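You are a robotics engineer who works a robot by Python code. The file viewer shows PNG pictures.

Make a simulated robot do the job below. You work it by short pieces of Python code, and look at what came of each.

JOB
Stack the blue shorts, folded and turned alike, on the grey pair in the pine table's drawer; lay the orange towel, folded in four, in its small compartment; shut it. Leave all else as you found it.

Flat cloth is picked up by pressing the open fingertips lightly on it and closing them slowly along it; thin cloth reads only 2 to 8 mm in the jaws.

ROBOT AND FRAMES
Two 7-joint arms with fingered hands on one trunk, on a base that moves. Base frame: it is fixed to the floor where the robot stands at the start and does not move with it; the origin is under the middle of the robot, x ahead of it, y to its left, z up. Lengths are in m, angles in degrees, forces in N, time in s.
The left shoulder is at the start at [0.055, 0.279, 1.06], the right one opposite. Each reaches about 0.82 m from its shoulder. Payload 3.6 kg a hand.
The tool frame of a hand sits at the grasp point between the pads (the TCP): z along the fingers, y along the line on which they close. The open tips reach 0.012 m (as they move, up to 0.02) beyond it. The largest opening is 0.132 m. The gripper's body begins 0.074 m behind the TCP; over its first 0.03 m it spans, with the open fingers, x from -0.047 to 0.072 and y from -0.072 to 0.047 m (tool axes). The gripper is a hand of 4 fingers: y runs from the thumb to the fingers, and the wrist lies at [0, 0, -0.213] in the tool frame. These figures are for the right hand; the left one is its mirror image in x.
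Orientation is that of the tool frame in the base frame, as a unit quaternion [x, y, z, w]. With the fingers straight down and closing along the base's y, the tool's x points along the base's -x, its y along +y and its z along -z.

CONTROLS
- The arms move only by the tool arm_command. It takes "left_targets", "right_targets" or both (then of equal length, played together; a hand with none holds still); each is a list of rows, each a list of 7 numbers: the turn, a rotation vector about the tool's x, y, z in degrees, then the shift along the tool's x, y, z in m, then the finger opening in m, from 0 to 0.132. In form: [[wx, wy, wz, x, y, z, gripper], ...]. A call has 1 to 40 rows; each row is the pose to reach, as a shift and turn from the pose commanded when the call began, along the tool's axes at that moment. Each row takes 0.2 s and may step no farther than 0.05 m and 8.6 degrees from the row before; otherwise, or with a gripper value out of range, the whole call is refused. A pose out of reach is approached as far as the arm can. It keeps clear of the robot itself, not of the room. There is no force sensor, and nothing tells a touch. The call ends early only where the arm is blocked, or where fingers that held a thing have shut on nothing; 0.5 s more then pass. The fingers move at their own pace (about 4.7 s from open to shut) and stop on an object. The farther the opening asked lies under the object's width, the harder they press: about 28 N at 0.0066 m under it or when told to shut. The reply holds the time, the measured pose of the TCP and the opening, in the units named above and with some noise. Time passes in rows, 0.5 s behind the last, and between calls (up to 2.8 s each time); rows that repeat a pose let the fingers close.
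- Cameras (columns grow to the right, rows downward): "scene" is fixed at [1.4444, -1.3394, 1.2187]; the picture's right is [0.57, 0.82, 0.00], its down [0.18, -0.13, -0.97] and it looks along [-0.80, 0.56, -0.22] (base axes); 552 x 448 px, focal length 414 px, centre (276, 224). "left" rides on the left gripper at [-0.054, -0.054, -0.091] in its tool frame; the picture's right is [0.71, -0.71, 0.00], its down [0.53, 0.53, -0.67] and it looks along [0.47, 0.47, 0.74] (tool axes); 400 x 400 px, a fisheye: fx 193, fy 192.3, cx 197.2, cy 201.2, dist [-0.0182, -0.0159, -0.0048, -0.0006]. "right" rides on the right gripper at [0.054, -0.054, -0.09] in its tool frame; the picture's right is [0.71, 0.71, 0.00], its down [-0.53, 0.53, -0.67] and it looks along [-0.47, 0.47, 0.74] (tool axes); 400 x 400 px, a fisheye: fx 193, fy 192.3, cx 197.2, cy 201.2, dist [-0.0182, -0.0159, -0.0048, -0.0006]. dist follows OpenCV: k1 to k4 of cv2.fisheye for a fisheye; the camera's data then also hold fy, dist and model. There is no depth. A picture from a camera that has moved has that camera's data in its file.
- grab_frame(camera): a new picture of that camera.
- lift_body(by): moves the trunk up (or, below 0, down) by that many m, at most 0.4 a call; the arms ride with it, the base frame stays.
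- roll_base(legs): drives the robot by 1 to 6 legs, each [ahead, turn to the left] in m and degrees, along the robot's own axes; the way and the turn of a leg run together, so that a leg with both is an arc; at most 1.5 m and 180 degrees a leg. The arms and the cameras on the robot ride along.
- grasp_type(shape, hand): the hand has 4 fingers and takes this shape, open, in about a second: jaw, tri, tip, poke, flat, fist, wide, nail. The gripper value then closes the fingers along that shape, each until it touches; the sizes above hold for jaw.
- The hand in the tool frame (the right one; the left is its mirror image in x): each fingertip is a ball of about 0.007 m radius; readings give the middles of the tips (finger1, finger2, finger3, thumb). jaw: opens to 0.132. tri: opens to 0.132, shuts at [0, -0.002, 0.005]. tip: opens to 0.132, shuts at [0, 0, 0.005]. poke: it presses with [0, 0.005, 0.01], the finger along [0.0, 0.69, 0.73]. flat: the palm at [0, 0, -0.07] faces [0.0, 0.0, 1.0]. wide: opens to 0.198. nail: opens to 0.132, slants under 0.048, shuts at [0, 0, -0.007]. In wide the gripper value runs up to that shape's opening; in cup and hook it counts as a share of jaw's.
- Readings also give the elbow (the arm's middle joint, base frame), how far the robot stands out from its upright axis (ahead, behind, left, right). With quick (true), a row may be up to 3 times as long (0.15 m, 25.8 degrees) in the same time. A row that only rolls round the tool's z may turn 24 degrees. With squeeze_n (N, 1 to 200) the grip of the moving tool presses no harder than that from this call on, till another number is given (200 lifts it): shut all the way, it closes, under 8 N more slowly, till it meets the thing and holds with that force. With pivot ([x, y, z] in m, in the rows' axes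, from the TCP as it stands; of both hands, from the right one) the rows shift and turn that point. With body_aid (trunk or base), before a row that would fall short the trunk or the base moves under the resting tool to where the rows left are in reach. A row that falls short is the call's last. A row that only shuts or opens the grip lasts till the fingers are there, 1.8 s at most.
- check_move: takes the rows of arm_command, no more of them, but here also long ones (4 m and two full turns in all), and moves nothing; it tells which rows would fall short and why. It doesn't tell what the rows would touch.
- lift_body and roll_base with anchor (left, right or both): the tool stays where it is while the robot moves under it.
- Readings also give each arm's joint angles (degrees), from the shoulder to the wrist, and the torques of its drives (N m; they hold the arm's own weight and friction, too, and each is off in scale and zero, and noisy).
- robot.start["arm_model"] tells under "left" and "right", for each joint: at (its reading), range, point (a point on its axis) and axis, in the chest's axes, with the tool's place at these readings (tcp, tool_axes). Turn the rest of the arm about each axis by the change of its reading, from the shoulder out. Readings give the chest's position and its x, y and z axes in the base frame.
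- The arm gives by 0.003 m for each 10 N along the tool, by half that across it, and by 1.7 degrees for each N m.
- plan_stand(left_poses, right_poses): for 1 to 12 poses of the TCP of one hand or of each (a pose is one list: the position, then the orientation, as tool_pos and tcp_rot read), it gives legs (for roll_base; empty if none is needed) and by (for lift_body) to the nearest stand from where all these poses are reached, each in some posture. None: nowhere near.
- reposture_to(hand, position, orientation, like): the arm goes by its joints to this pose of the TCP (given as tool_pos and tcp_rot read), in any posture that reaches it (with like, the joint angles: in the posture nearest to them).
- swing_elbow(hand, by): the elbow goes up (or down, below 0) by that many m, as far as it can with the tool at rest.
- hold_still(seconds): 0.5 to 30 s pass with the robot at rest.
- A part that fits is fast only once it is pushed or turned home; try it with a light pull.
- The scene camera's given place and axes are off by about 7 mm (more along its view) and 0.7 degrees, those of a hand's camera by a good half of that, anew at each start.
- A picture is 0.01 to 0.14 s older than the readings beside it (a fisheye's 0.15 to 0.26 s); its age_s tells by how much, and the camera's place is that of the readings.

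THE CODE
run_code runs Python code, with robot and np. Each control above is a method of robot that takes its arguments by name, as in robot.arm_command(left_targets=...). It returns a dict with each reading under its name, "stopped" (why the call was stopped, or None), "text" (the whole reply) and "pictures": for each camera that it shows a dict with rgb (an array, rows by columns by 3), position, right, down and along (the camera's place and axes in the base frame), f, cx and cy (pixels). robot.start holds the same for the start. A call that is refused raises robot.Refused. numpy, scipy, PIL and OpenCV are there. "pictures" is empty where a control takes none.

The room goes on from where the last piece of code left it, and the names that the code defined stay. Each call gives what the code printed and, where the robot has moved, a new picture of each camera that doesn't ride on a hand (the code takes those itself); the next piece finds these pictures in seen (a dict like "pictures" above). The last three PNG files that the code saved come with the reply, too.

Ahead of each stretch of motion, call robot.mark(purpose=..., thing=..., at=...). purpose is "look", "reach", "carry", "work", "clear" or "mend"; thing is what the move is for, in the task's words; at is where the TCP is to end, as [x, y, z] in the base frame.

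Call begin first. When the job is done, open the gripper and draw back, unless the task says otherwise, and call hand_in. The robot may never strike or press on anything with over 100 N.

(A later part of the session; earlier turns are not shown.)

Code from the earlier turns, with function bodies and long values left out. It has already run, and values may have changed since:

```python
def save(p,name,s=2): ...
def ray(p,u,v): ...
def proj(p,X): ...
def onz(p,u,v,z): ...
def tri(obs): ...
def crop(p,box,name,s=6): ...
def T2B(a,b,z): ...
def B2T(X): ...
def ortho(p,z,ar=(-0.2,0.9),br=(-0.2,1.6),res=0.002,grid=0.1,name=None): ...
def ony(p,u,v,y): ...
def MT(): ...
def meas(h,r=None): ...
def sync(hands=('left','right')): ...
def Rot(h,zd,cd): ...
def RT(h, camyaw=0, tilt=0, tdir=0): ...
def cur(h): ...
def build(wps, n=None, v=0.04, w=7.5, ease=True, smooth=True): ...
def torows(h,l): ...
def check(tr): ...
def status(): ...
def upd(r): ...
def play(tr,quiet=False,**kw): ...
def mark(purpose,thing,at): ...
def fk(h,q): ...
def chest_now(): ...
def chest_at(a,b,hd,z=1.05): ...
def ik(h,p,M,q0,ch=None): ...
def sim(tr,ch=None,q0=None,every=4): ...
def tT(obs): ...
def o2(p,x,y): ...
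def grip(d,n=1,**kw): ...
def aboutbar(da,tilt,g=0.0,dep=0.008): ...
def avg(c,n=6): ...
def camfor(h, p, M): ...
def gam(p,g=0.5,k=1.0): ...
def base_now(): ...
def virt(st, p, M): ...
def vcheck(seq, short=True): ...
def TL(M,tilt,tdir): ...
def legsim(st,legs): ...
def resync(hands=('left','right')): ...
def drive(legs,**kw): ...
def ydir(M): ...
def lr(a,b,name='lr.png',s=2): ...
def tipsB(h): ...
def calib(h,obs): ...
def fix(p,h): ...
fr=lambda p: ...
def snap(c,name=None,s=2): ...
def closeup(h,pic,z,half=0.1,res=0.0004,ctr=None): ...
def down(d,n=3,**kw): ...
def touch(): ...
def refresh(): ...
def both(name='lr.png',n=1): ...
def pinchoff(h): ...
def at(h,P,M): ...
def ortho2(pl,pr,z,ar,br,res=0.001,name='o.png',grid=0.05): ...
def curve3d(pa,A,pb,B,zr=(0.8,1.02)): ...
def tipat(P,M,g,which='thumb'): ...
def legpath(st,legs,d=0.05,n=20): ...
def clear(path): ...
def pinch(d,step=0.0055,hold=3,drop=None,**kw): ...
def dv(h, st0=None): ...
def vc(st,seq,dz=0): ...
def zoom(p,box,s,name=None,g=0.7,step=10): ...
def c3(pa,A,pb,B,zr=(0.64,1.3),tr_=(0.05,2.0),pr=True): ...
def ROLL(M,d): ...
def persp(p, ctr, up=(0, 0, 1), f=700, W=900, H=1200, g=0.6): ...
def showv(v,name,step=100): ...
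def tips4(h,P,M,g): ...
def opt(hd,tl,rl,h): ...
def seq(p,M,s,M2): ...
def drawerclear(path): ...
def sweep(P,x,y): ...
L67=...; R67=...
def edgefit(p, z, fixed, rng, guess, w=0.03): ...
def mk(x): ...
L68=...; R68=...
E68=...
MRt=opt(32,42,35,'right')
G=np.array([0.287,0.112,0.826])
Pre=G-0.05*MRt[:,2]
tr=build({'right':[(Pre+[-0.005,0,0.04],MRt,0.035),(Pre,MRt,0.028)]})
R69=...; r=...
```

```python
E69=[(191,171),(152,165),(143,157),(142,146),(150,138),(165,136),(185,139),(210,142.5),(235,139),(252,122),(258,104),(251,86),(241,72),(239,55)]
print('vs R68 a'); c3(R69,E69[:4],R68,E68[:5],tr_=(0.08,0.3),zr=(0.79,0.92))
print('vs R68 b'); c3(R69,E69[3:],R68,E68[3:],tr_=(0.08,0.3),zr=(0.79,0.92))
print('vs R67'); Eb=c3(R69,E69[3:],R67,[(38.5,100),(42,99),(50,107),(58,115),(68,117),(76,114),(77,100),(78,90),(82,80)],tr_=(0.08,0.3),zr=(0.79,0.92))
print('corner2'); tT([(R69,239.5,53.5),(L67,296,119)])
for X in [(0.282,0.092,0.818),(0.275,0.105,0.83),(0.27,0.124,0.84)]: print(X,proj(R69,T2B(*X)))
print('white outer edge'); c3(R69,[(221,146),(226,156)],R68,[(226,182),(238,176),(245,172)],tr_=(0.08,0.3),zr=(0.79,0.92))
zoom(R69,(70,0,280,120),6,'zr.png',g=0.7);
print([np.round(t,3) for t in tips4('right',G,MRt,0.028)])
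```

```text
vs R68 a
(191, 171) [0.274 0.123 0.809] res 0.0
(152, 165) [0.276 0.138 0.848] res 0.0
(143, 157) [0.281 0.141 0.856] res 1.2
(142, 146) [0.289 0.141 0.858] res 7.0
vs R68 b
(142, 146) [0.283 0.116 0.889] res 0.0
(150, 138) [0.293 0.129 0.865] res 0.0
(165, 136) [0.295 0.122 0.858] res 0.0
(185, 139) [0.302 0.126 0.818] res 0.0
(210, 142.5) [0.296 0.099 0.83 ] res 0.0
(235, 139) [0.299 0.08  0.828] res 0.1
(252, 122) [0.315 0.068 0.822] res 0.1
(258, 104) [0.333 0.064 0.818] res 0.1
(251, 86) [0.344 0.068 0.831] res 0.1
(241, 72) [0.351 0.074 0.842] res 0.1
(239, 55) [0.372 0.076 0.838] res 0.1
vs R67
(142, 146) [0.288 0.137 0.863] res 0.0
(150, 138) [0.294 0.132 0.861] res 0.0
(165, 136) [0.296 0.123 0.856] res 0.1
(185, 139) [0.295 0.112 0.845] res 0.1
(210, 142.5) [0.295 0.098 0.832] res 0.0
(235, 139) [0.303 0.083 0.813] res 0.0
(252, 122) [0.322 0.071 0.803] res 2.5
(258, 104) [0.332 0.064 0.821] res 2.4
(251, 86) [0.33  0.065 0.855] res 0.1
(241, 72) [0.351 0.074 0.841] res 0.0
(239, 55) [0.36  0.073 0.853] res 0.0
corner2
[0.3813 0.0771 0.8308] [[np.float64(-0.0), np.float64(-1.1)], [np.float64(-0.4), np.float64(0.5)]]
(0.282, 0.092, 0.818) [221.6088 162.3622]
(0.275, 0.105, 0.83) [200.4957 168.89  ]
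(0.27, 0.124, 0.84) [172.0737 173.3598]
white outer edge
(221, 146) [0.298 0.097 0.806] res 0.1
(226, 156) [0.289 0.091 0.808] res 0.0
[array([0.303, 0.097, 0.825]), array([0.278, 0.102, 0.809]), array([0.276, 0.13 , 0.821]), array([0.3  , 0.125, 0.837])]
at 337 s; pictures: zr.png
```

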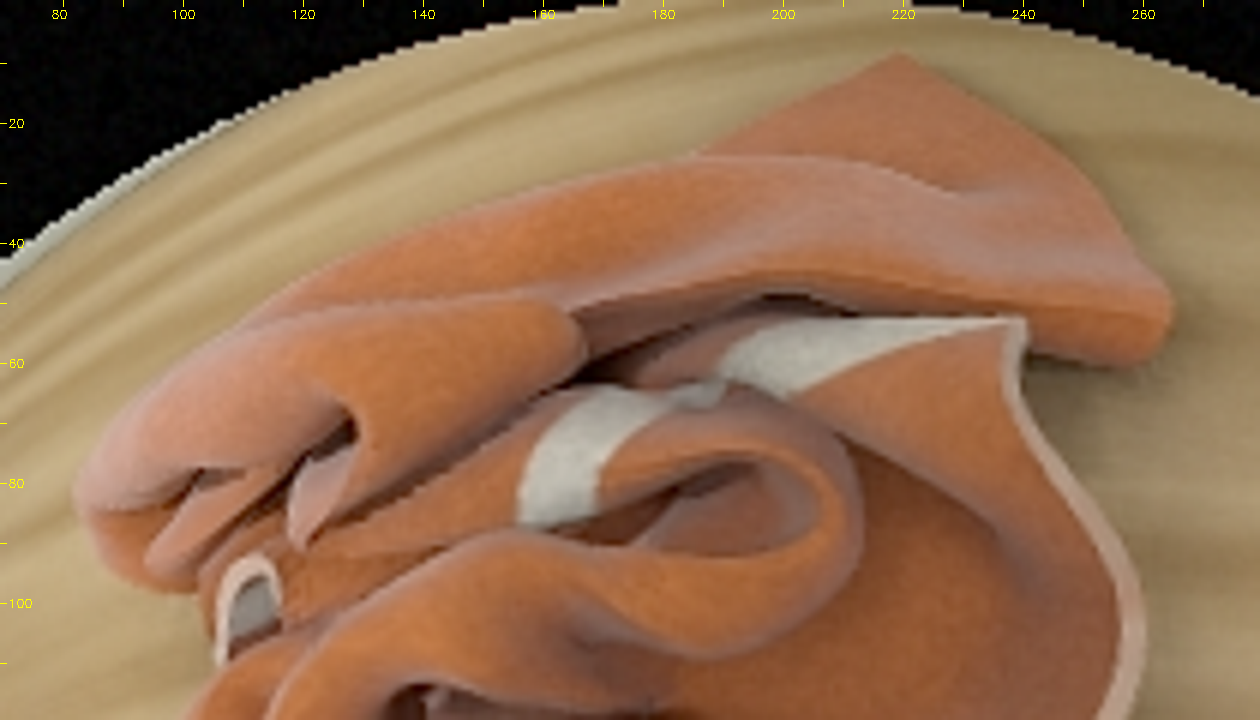

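```python
tr=build({'right':[((0.2655,0.103,0.836),MRt,0.028),((0.275,0.107,0.8255),MRt,0.028)]},v=0.012)
r=play(tr)
L70,R70=both(n=1); L70,R70=both(n=3); zoom(R70,(110,90,290,250),6,'zr.png',g=0.6);
```

```text
left T [-0.1563  0.1986  0.9791] err [-0.0001  0.0006 -0.0005] rerr 0.2 gap 0.079 q [128.6, 57.5, -109.9, 125.3, -111.6, 43.2, 36.1] elb [-0.4823  0.0099  1.2639]
right T [0.2749 0.1078 0.8257] err [-0.0001  0.0008  0.0002] rerr 0.2 gap 0.028 q [89.5, 67.5, -100.0, 134.4, -125.8, 99.3, 134.6] elb [ 0.4085 -0.028   1.1108]
base [-0.0943 -0.2856] hd 86.9 chest [-0.095  -0.2683  1.0516] t 339.0
at 339 s; pictures: scene, lr.png, zr.png
```

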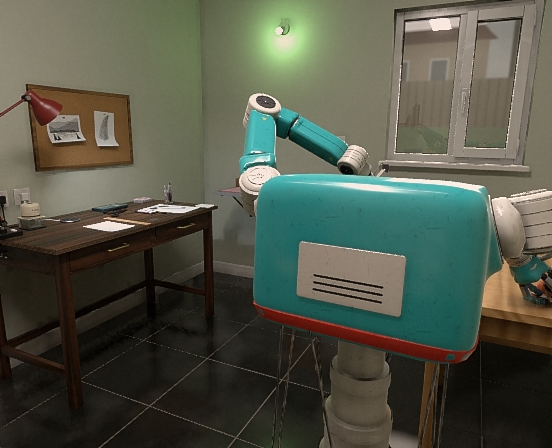

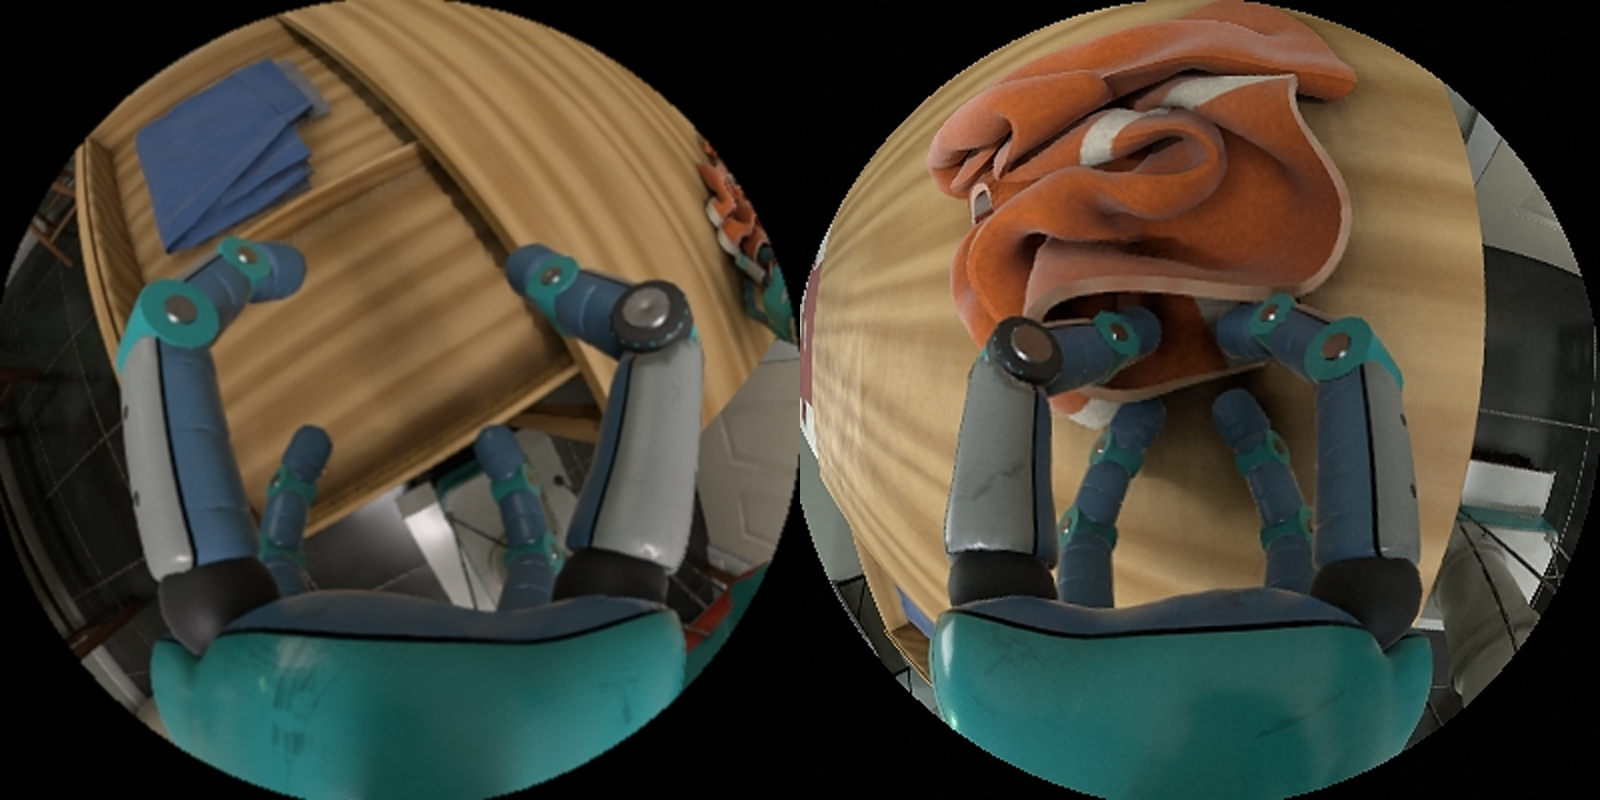

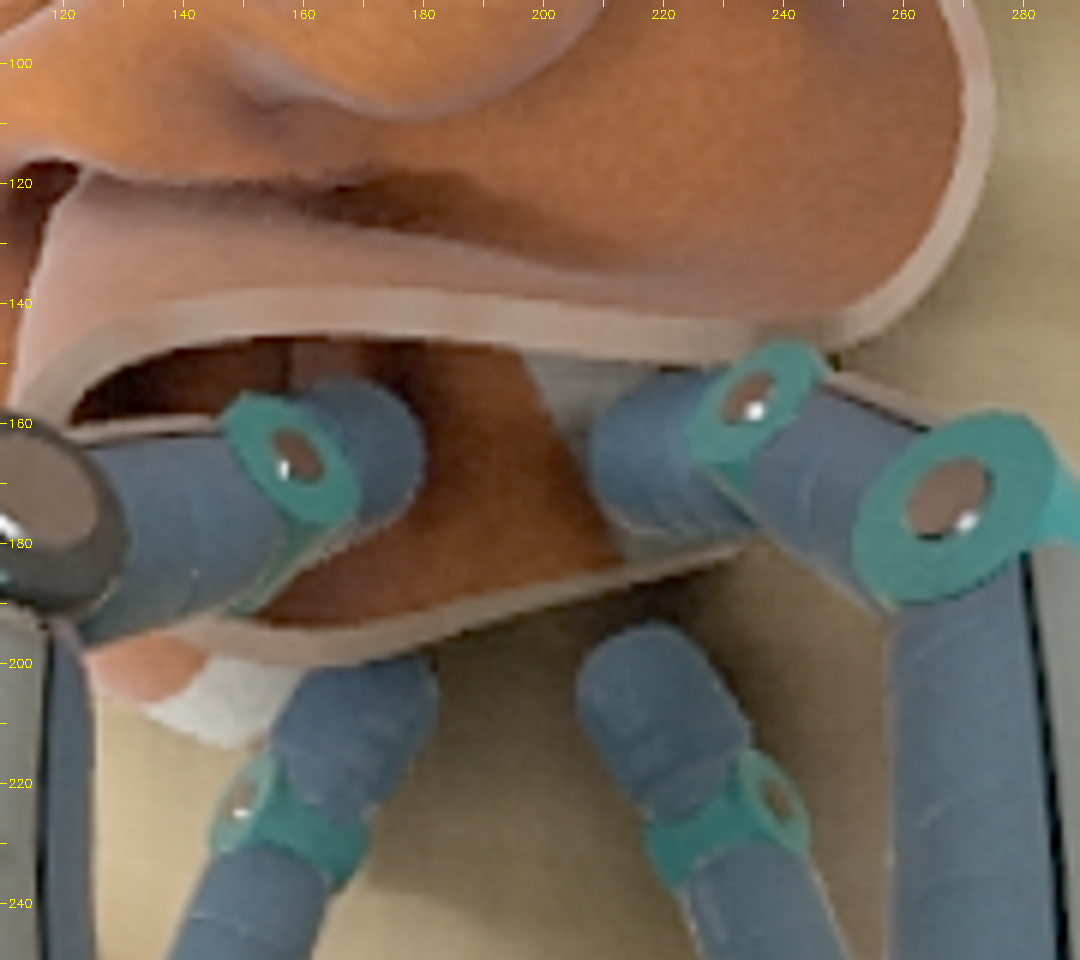

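```python
l=[(np.array(p),MRt,g) for p,g in [((0.280,0.109,0.8255),0.028),((0.2855,0.111,0.825),0.024),((0.289,0.112,0.8235),0.018),((0.290,0.112,0.8215),0.012),((0.290,0.112,0.82),0),((0.290,0.112,0.82),0),((0.290,0.112,0.82),0)]]
r=play({'right':l},squeeze_n=25); print(r['right_fingertips'],r['stopped'])
L71,R71=both(n=1); L71,R71=both(n=2); zoom(R71,(110,90,290,250),6,'zr.png',g=0.6);
```

```text
left T [-0.1563  0.1986  0.9792] err [-0.0001  0.0006 -0.0004] rerr 0.0 gap 0.079 q [128.6, 57.5, -109.9, 125.3, -111.6, 43.2, 36.1] elb [-0.4829  0.009   1.264 ]
right T [0.2896 0.1129 0.8207] err [-0.0004  0.0009  0.0007] rerr 0.1 gap 0.0 q [89.8, 69.6, -102.1, 133.3, -127.6, 96.4, 132.7] elb [ 0.416 -0.037  1.114]
base [-0.0943 -0.2856] hd 86.9 chest [-0.0951 -0.2684  1.0513] t 340.9
[[0.0127, -0.0006, 0.0078], [0.0001, 0.0093, 0.01], [-0.0111, 0.0004, 0.006], [-0.0001, -0.0092, 0.0063]] None
at 342 s; pictures: scene, lr.png, zr.png
```

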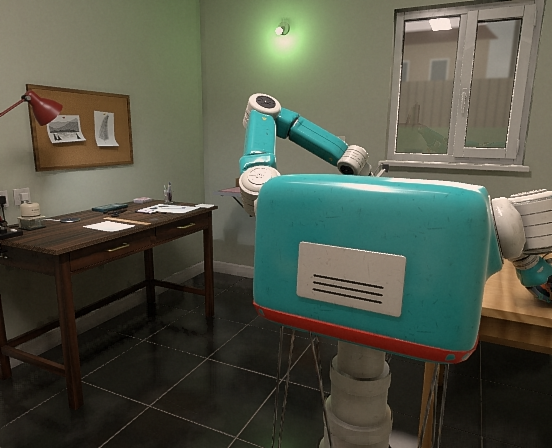

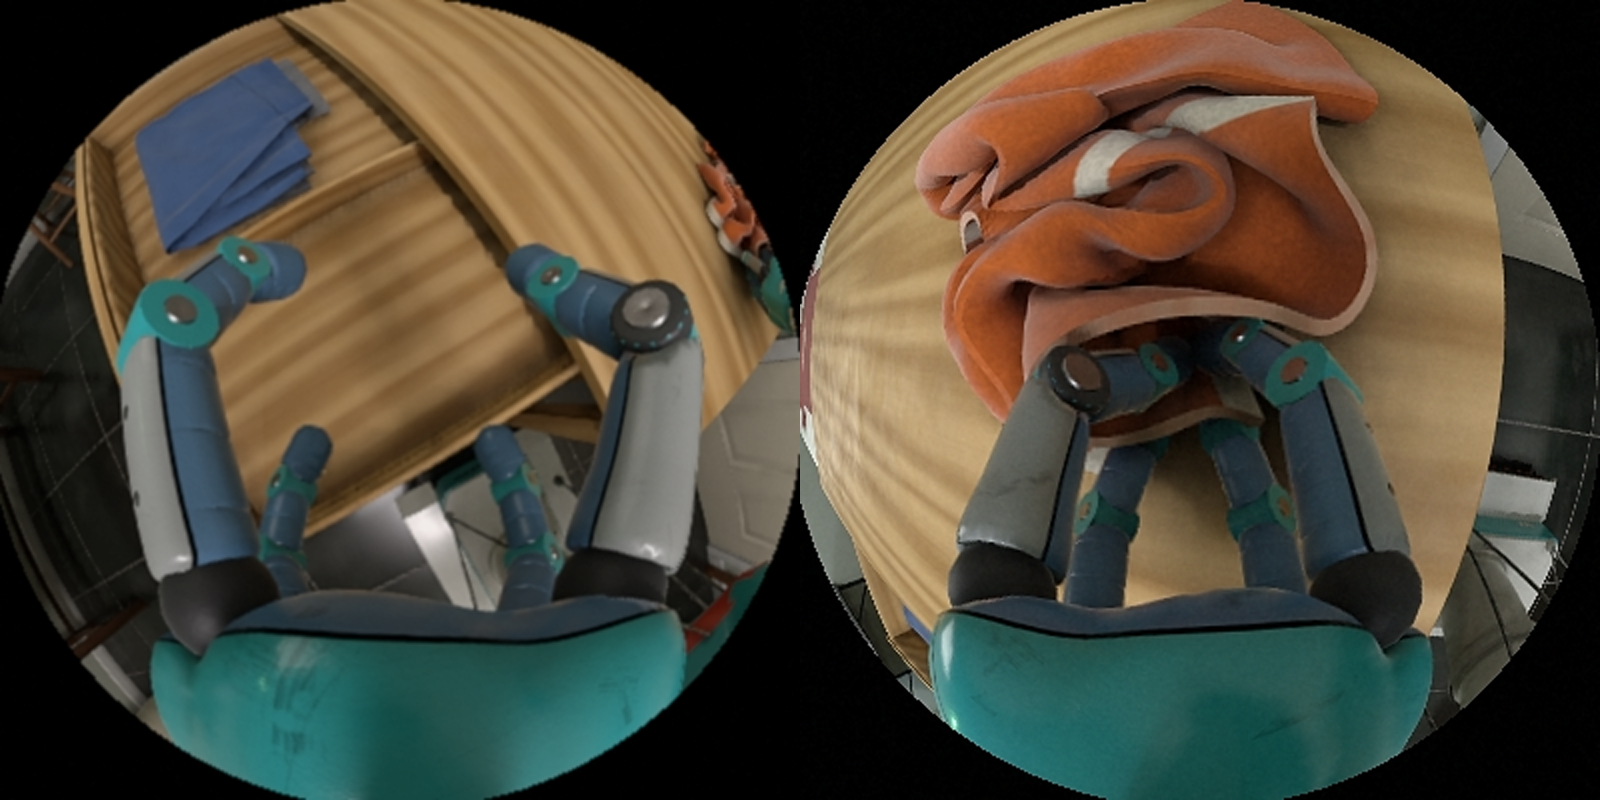

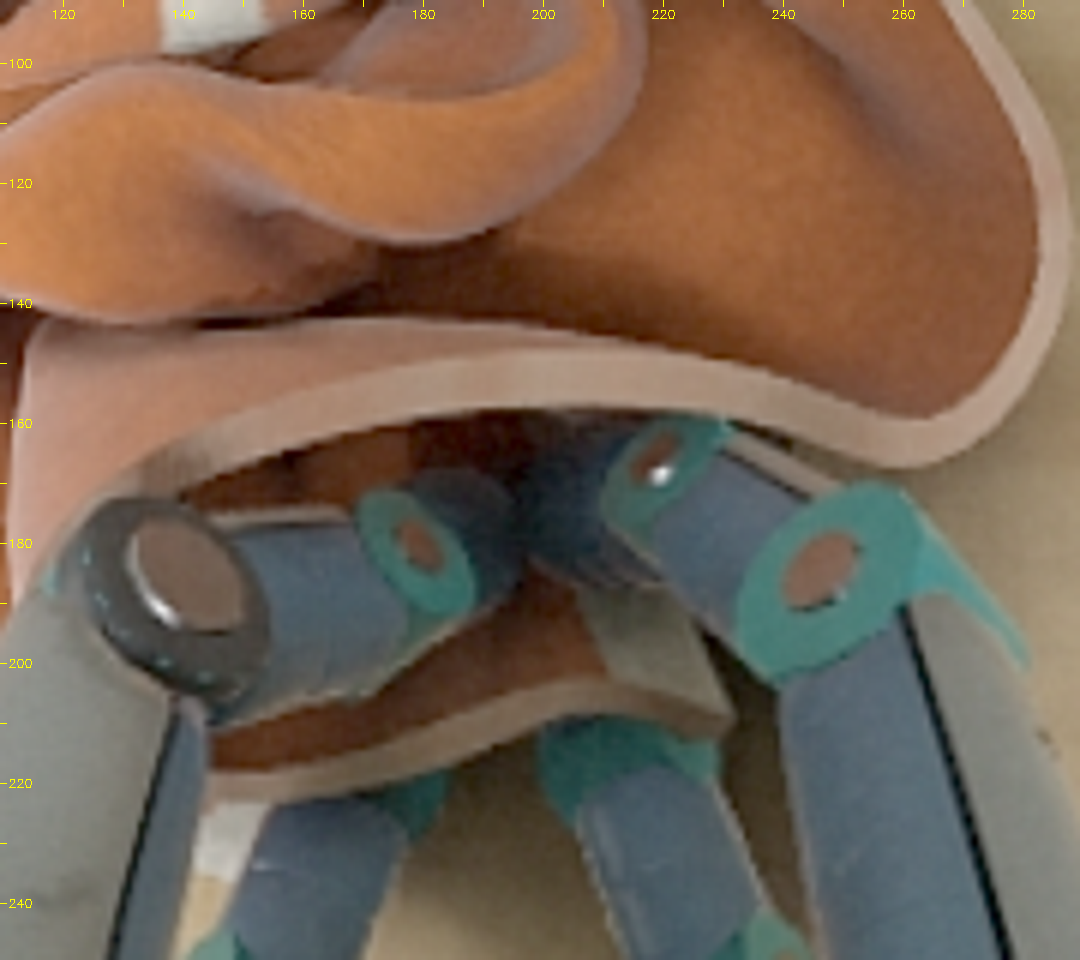

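```python
mark('work','orange towel',(0.05,0.25,1.3))
tr=build({'right':[((0.28,0.115,0.85),MRt,0),((0.265,0.135,0.93),opt(45,38,25,'right'),0)]},v=0.025)
r=check(tr)
r=play(tr); print(r['right_fingertips'],r['stopped'])
L72,R72=both(n=1); L72,R72=both(n=2)
```

```text
every row is in reach
right fingertips at the last pose, as now bent (base frame): [[0.998, -0.184, 0.927], [0.988, -0.189, 0.921], [0.979, -0.186, 0.924], [0.986, -0.18, 0.93]]
left T [-0.1563  0.1986  0.9791] err [-0.0001  0.0006 -0.0005] rerr 0.2 gap 0.079 q [128.6, 57.5, -109.9, 125.3, -111.5, 43.2, 36.1] elb [-0.4823  0.0099  1.2641]
right T [0.2644 0.1352 0.9301] err [-0.0006  0.0002  0.0001] rerr 0.1 gap 0.0002 q [104.4, 78.2, -94.3, 134.8, -112.2, 91.9, 100.9] elb [ 0.4255 -0.074   1.1772]
base [-0.0943 -0.2856] hd 86.9 chest [-0.0951 -0.2684  1.0512] t 343.9
[[0.0112, 0.0, 0.0059], [0.0004, 0.0055, 0.0071], [-0.0077, 0.0001, 0.0054], [-0.0006, -0.0068, 0.0049]] None
at 345 s; pictures: scene, lr.png
```

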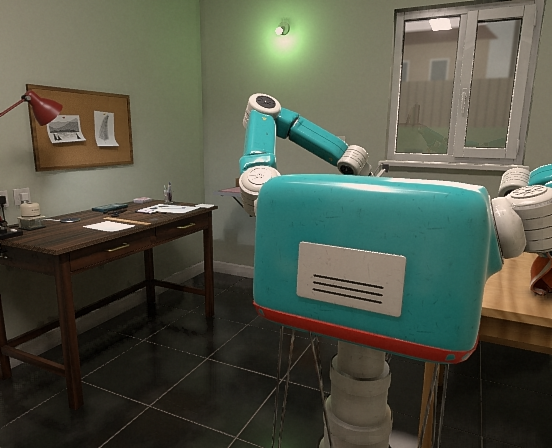

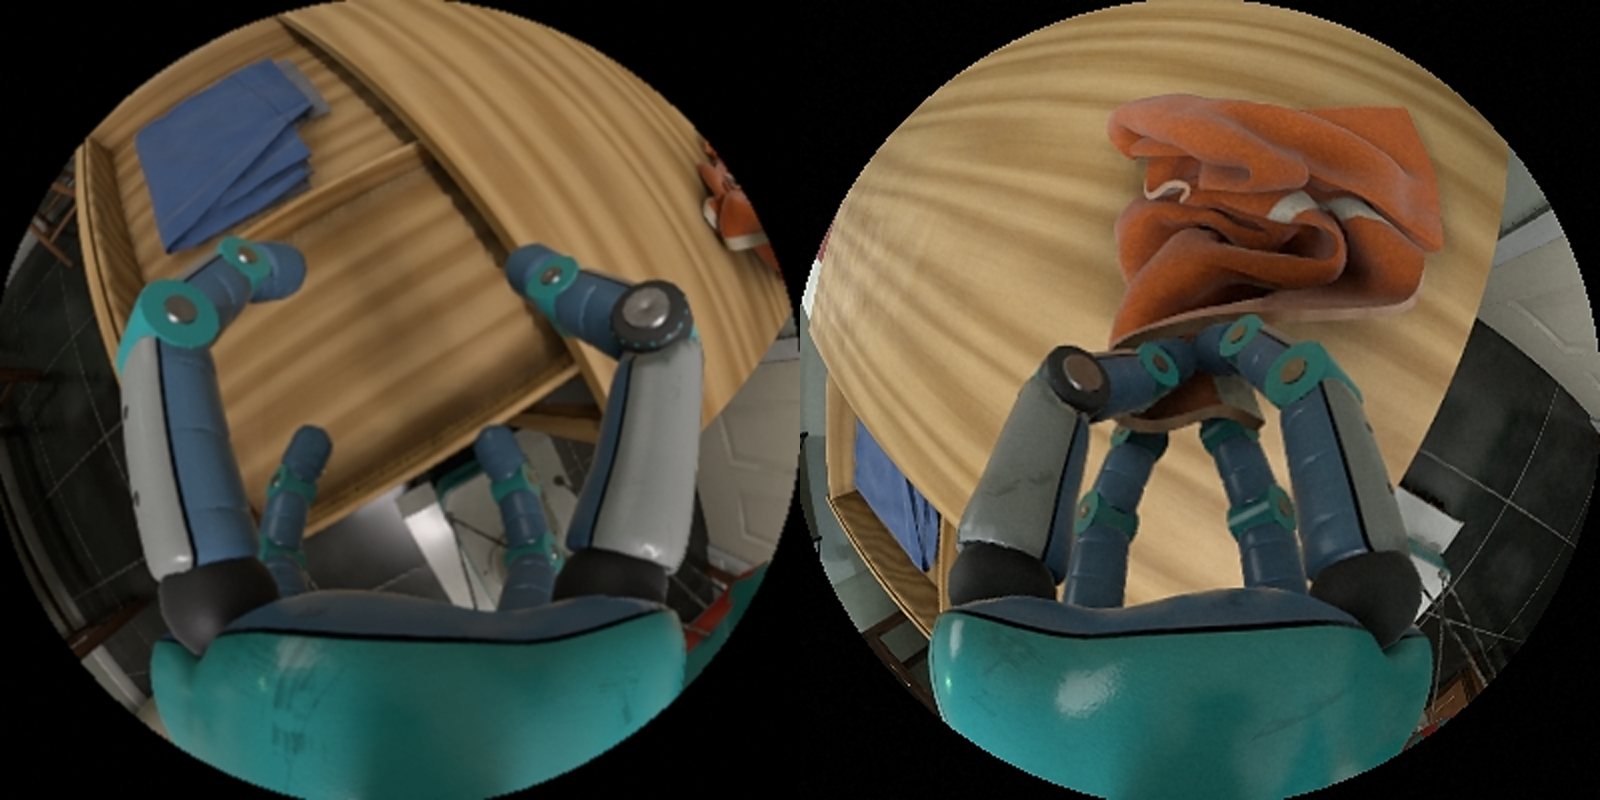

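```python
MRu=opt(105,62,0,'right'); MLv=opt(20,78,0,'left')
tr=build({'right':[((0.22,0.19,1.12),opt(75,45,12,'right'),0),((0.10,0.24,1.37),MRu,0)],
          'left':[((-0.16,0.19,1.02),opt(40,60,0,'left'),0.07),((-0.16,0.18,1.06),MLv,0.06)]},v=0.03)
r=check(tr); sim(tr,every=5)
```

```text
every row is in reach
left fingertips at the last pose, as now bent (base frame): [[0.58, -0.337, 1.091], [0.571, -0.347, 1.027], [0.622, -0.389, 1.027], [0.63, -0.378, 1.091]]
right fingertips at the last pose, as now bent (base frame): [[0.79, -0.17, 1.374], [0.791, -0.176, 1.363], [0.786, -0.185, 1.362], [0.783, -0.181, 1.372]]
right 0 [0.263 0.139 0.941] [ 105.   79.  -94.  134. -112.   92.   98.] e 0.0 0.0 elb [ 0.43 -0.08  1.18]
right 5 [0.233 0.179 1.075] [ 118.   83.  -85.  126. -103.   86.   58.] e 0.0 0.0 elb [ 0.43 -0.11  1.22]
right 10 [0.187 0.21  1.209] [126.  79. -78. 111. -96.  81.  27.] e 0.0 0.0 elb [ 0.4  -0.11  1.25]
right 15 [0.12  0.235 1.338] [132.  67. -72.  88. -90.  76.  -0.] e 0.0 0.0 elb [ 0.35 -0.08  1.28]
right 17 [0.1  0.24 1.37] [134.  63. -70.  81. -89.  75.  -8.] e 0.0 0.0 elb [ 0.33 -0.07  1.29]
left 0 [-0.157  0.197  0.982] [ 128.   58. -110.  126. -113.   42.   36.] e 0.0 0.0 elb [-0.49  0.01  1.26]
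left 5 [-0.16   0.192  1.011] [ 122.   70. -107.  131. -130.   31.   33.] e 0.0 0.0 elb [-0.54 -0.01  1.24]
left 10 [-0.16   0.186  1.036] [ 115.   77. -102.  131. -142.   16.   30.] e 0.0 0.0 elb [-0.58 -0.02  1.21]
left 15 [-0.16   0.181  1.056] [ 103.   80.  -93.  127. -149.    1.   28.] e 0.0 0.0 elb [-0.6  -0.03  1.17]
left 17 [-0.16  0.18  1.06] [  99.   80.  -90.  126. -150.   -3.   26.] e 0.0 0.0 elb [-0.6  -0.03  1.16]
at 347 s; pictures: scene
```

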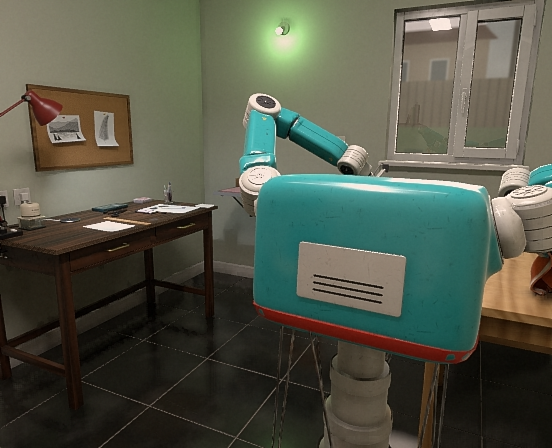

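```python
MLv=opt(20,80,60,'left'); print(np.round(MLv@np.array([-0.707,-0.707,0]),2))
tr=build({'right':[((0.22,0.19,1.12),opt(75,45,12,'right'),0),((0.10,0.24,1.37),MRu,0)],
          'left':[((-0.16,0.19,1.01),opt(40,60,28,'left'),0.07),((-0.15,0.18,1.03),MLv,0.06)]},v=0.03)
r=check(tr)
if 'every row' in r['text']:
    r=play(tr); print(r['right_fingertips'],r['stopped'])
    L73,R73=both(n=2); L73,R73=both(n=3)
    VL=persp(L73,(0.10,0.25,1.07),f=450,W=800,H=1100); showv(VL,'vl.png')
```

```text
[ 0.38 -0.78  0.49]
every row is in reach
left fingertips at the last pose, as now bent (base frame): [[0.624, -0.359, 1.073], [0.576, -0.328, 1.041], [0.595, -0.356, 0.985], [0.643, -0.387, 1.017]]
right fingertips at the last pose, as now bent (base frame): [[0.79, -0.17, 1.374], [0.791, -0.176, 1.363], [0.786, -0.185, 1.362], [0.783, -0.181, 1.372]]
left T [-0.1502  0.1807  1.0293] err [-0.0002  0.0007 -0.0007] rerr 0.2 gap 0.0611 q [83.8, 76.3, -77.5, 126.5, -160.6, 0.7, -29.9] elb [-0.6061 -0.0132  1.115 ]
right T [0.1001 0.2406 1.37  ] err [ 0.0001  0.0006 -0.    ] rerr 0.2 gap 0.0001 q [133.7, 63.5, -70.1, 81.1, -88.6, 75.3, -7.8] elb [ 0.3358 -0.0742  1.293 ]
base [-0.0943 -0.2856] hd 86.9 chest [-0.0951 -0.2683  1.0516] t 351.7
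[[0.0106, 0.0001, 0.0076], [-0.0004, 0.0047, 0.007], [-0.0077, 0.0001, 0.0054], [-0.0006, -0.0068, 0.0049]] None
at 353 s; pictures: scene, lr.png, vl.png
```

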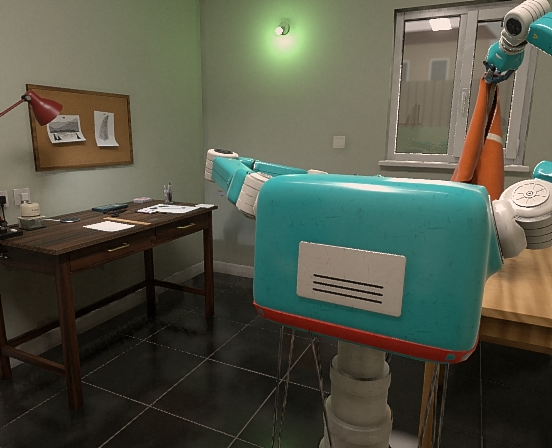

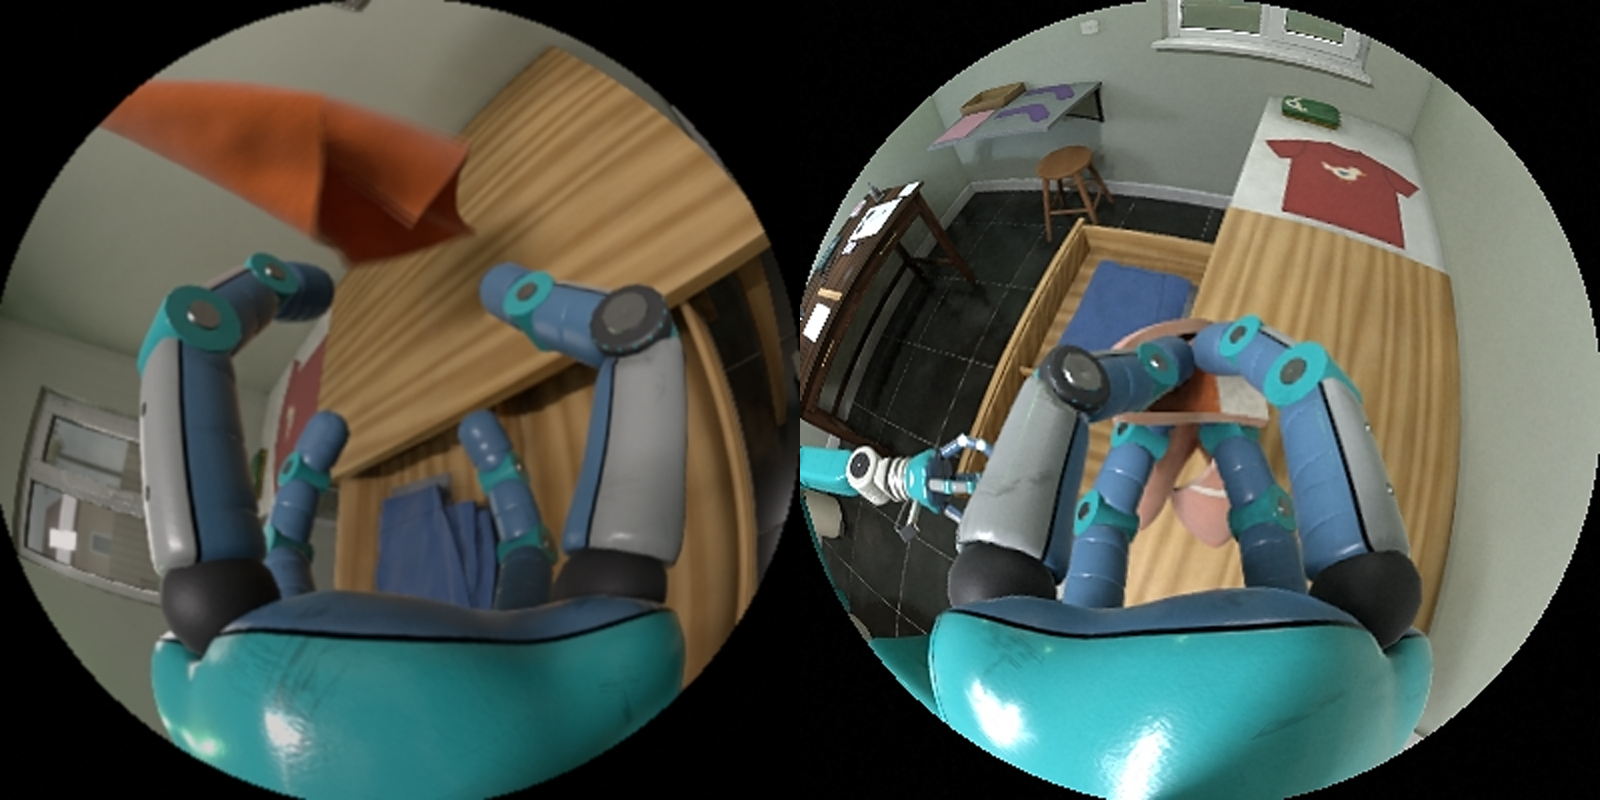

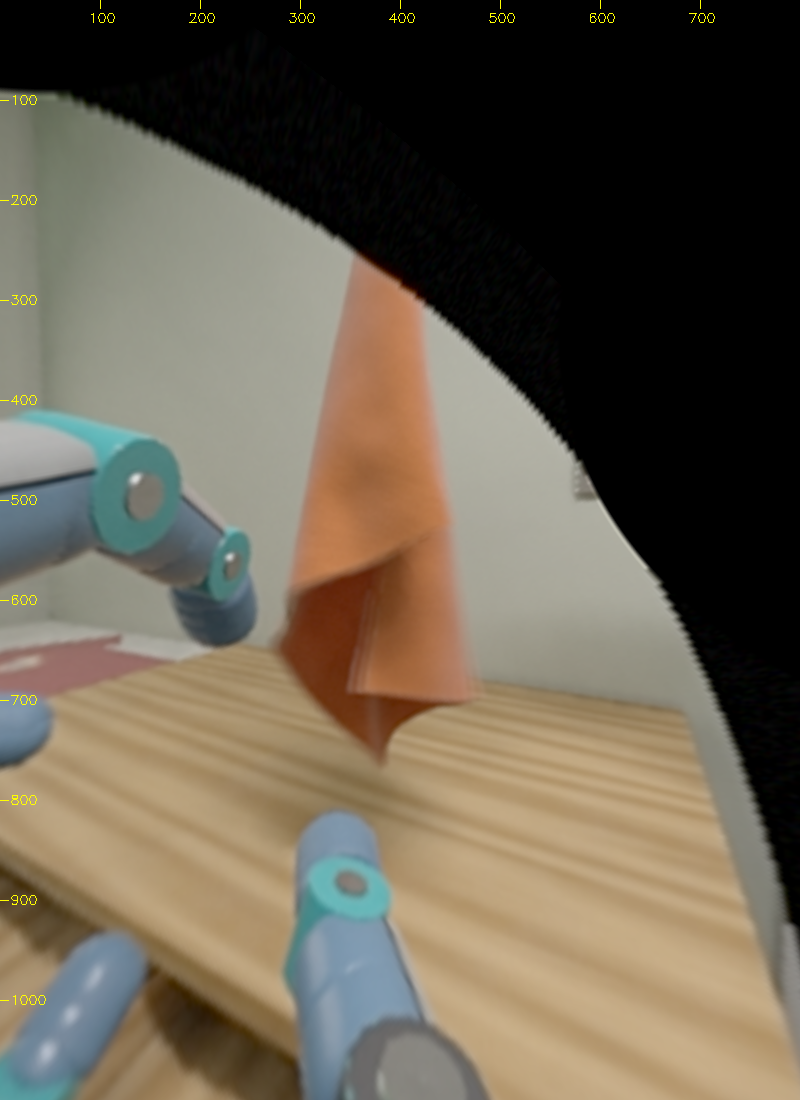

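```python
L74=avg('left',3); L74=avg('left',4); R74=avg('right',4); S74=avg('scene',4)
VL=persp(L74,(0.10,0.25,1.02),f=900,W=600,H=1100); showv(VL,'vl.png')
zoom(S74,(440,40,530,220),7,'zs.png',g=0.6); zoom(R74,(130,150,270,290),8,'zr.png',g=0.9);
print(B2T(L74['position']),B2T(R74['position']))
```

```text
[-0.2044  0.0992  1.0792] [0.1145 0.1979 1.4756]
at 356 s; pictures: vl.png, zs.png, zr.png
```

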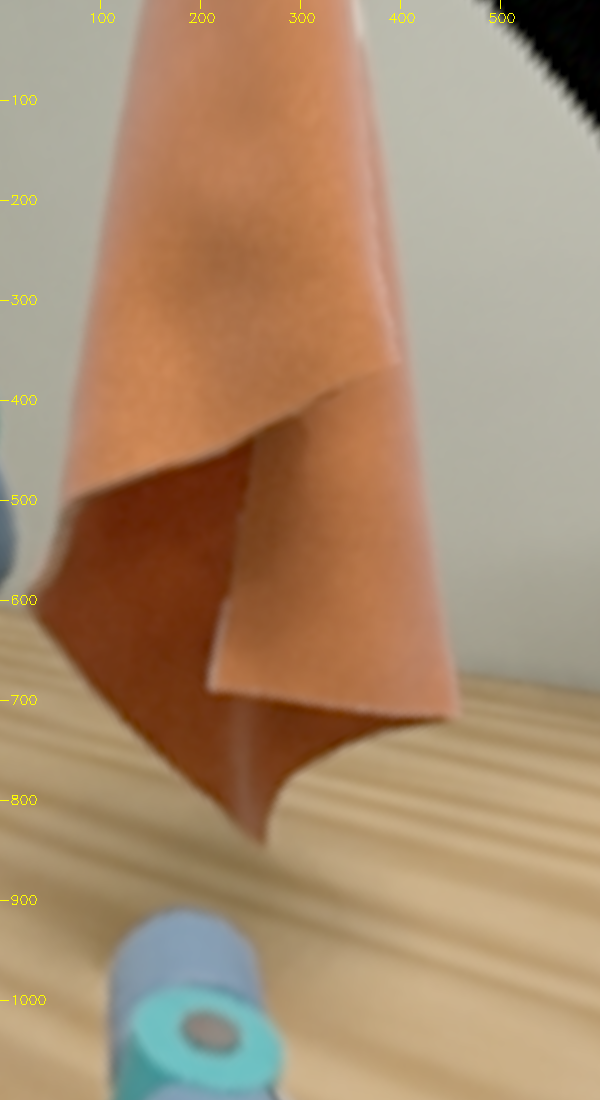

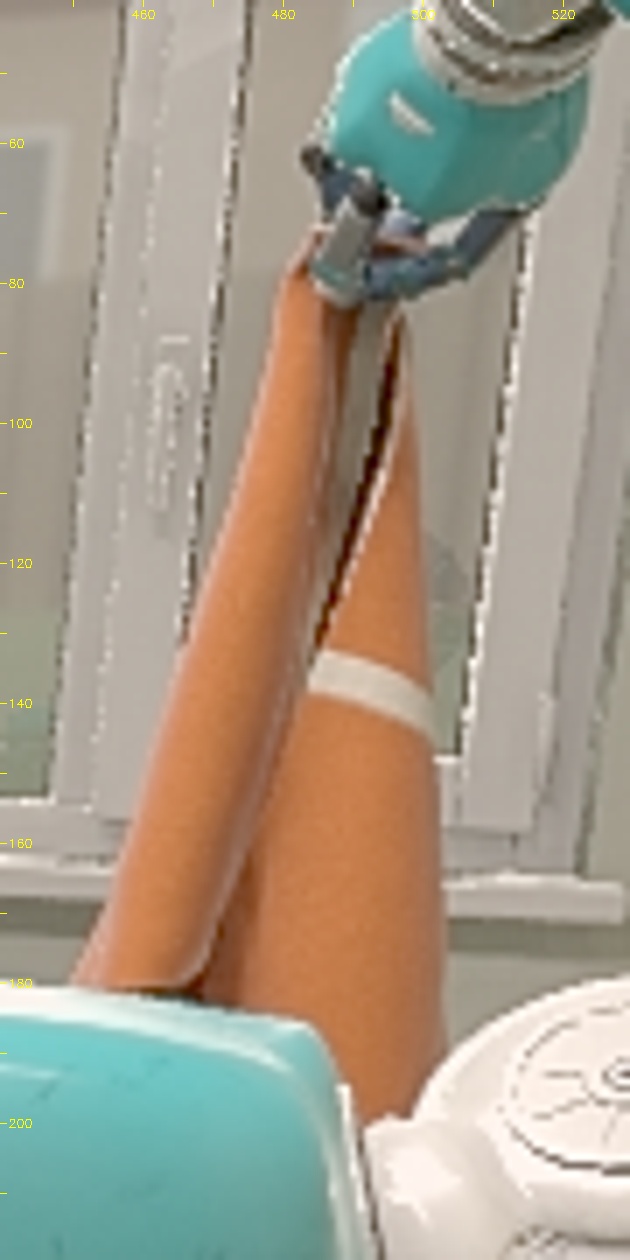

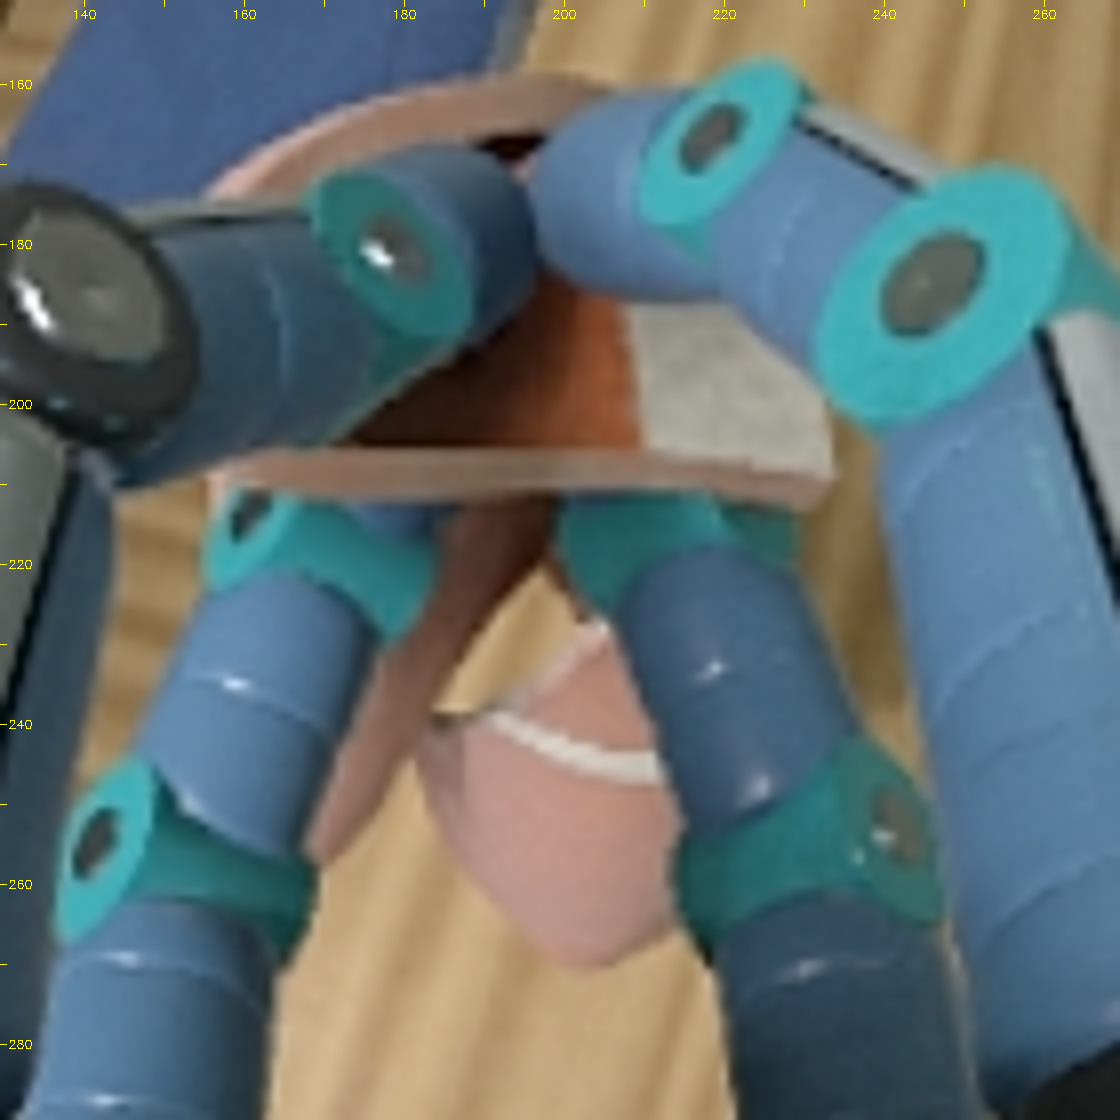

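```python
P0=cur('right')[0]
X=tT([(VL,398,360),(R74,168.5,257.5)]); print('d',np.linalg.norm(X-P0))
X=tT([(VL,398,360),(S74,468,178.5)]); print('d',np.linalg.norm(X-P0))
for uv in [(398,360),(210,690),(262,845),(35,605),(70,500),(458,715)]:
    d=MT().T@ray(VL,*uv); C=B2T(VL['position'])
    print(uv,[ (np.round(C+(a_-C[0])/d[0]*d,3).tolist(),round(float(np.linalg.norm(C+(a_-C[0])/d[0]*d-P0)),3)) for a_ in (0.03,0.07,0.11)])
c3(VL,[(398,360),(300,410),(230,447),(150,472),(70,500)],S74,[(468,178.5),(466,180.5),(458,181),(450,181)],tr_=(0.15,0.6));
```

```text
[0.0547 0.2008 1.0894] [[np.float64(-18.4), np.float64(-1.3)], [np.float64(0.2), np.float64(2.7)]]
d 0.2869039715245875
[0.0829 0.2048 1.0867] [[np.float64(1.2), np.float64(10.2)], [np.float64(0.0), np.float64(-1.2)]]
d 0.2859835087107359
(398, 360) [([0.03, 0.186, 1.088], 0.296), ([0.07, 0.201, 1.09], 0.285), ([0.11, 0.215, 1.091], 0.28)]
(210, 690) [([0.03, 0.247, 0.986], 0.391), ([0.07, 0.273, 0.97], 0.403), ([0.11, 0.298, 0.954], 0.42)]
(262, 845) [([0.03, 0.229, 0.937], 0.439), ([0.07, 0.251, 0.912], 0.459), ([0.11, 0.273, 0.888], 0.483)]
(35, 605) [([0.03, 0.319, 1.006], 0.379), ([0.07, 0.357, 0.994], 0.395), ([0.11, 0.394, 0.981], 0.418)]
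(70, 500) [([0.03, 0.301, 1.044], 0.339), ([0.07, 0.336, 1.038], 0.347), ([0.11, 0.37, 1.032], 0.362)]
(458, 715) [([0.03, 0.166, 0.991], 0.393), ([0.07, 0.177, 0.976], 0.401), ([0.11, 0.189, 0.96], 0.413)]
(398, 360) [0.082 0.205 1.09 ] res 2.4
(300, 410) [0.075 0.238 1.074] res 0.0
(230, 447) [0.036 0.242 1.063] res 2.3
(150, 472) [0.035 0.272 1.054] res 4.1
(70, 500) [0.034 0.305 1.043] res 6.3
at 356 s; pictures: none, as the robot has not moved
```

```python
MRv=opt(110,46,-90,'right'); print(np.round(MRv@np.array([0.707,-0.707,0]),2))
tr=build({'right':[((0.07,0.24,1.36),MRv,0)]},w=8)
r=check(tr); sim(tr,every=100)
if 'every row' in r['text']:
    r=play(tr); print(r['right_fingertips'],r['stopped'])
    L75=avg('left',3); L75=avg('left',3); R75=avg('right',3); S75=avg('scene',3)
    VL=persp(L75,(0.07,0.25,1.02),f=800,W=700,H=1100); showv(VL,'vl.png')
    zoom(S75,(430,40,530,220),6,'zs.png',g=0.6); zoom(R75,(100,100,300,300),5,'zr.png',g=0.9)
```

```text
[-0.94 -0.34  0.  ]
every row is in reach
right fingertips at the last pose, as now bent (base frame): [[0.752, -0.197, 1.361], [0.762, -0.19, 1.357], [0.769, -0.193, 1.352], [0.762, -0.201, 1.353]]
right 0 [0.099 0.24  1.37 ] [133.  63. -70.  81. -88.  75. -11.] e 0.0 0.0 elb [ 0.33 -0.07  1.29]
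right 13 [0.07 0.24 1.36] [ 135.   51.  -68.   60.  -80.   90. -111.] e 0.0 0.0 elb [ 0.27 -0.05  1.31]
left T [-0.1504  0.1806  1.0293] err [-0.0004  0.0006 -0.0007] rerr 0.2 gap 0.0611 q [83.8, 76.3, -77.5, 126.5, -160.6, 0.7, -29.9] elb [-0.6061 -0.0132  1.115 ]
right T [0.0703 0.2407 1.3602] err [0.0003 0.0007 0.0002] rerr 0.3 gap 0.0 q [134.9, 50.5, -66.5, 59.9, -81.1, 90.7, -110.5] elb [ 0.2716 -0.0467  1.306 ]
base [-0.0943 -0.2856] hd 86.9 chest [-0.0952 -0.2683  1.0516] t 359.5
[[0.0106, 0.0001, 0.0076], [-0.0004, 0.0047, 0.007], [-0.0077, 0.0009, 0.0063], [-0.0006, -0.0068, 0.0049]] None
at 361 s; pictures: scene, vl.png, zs.png, zr.png
```

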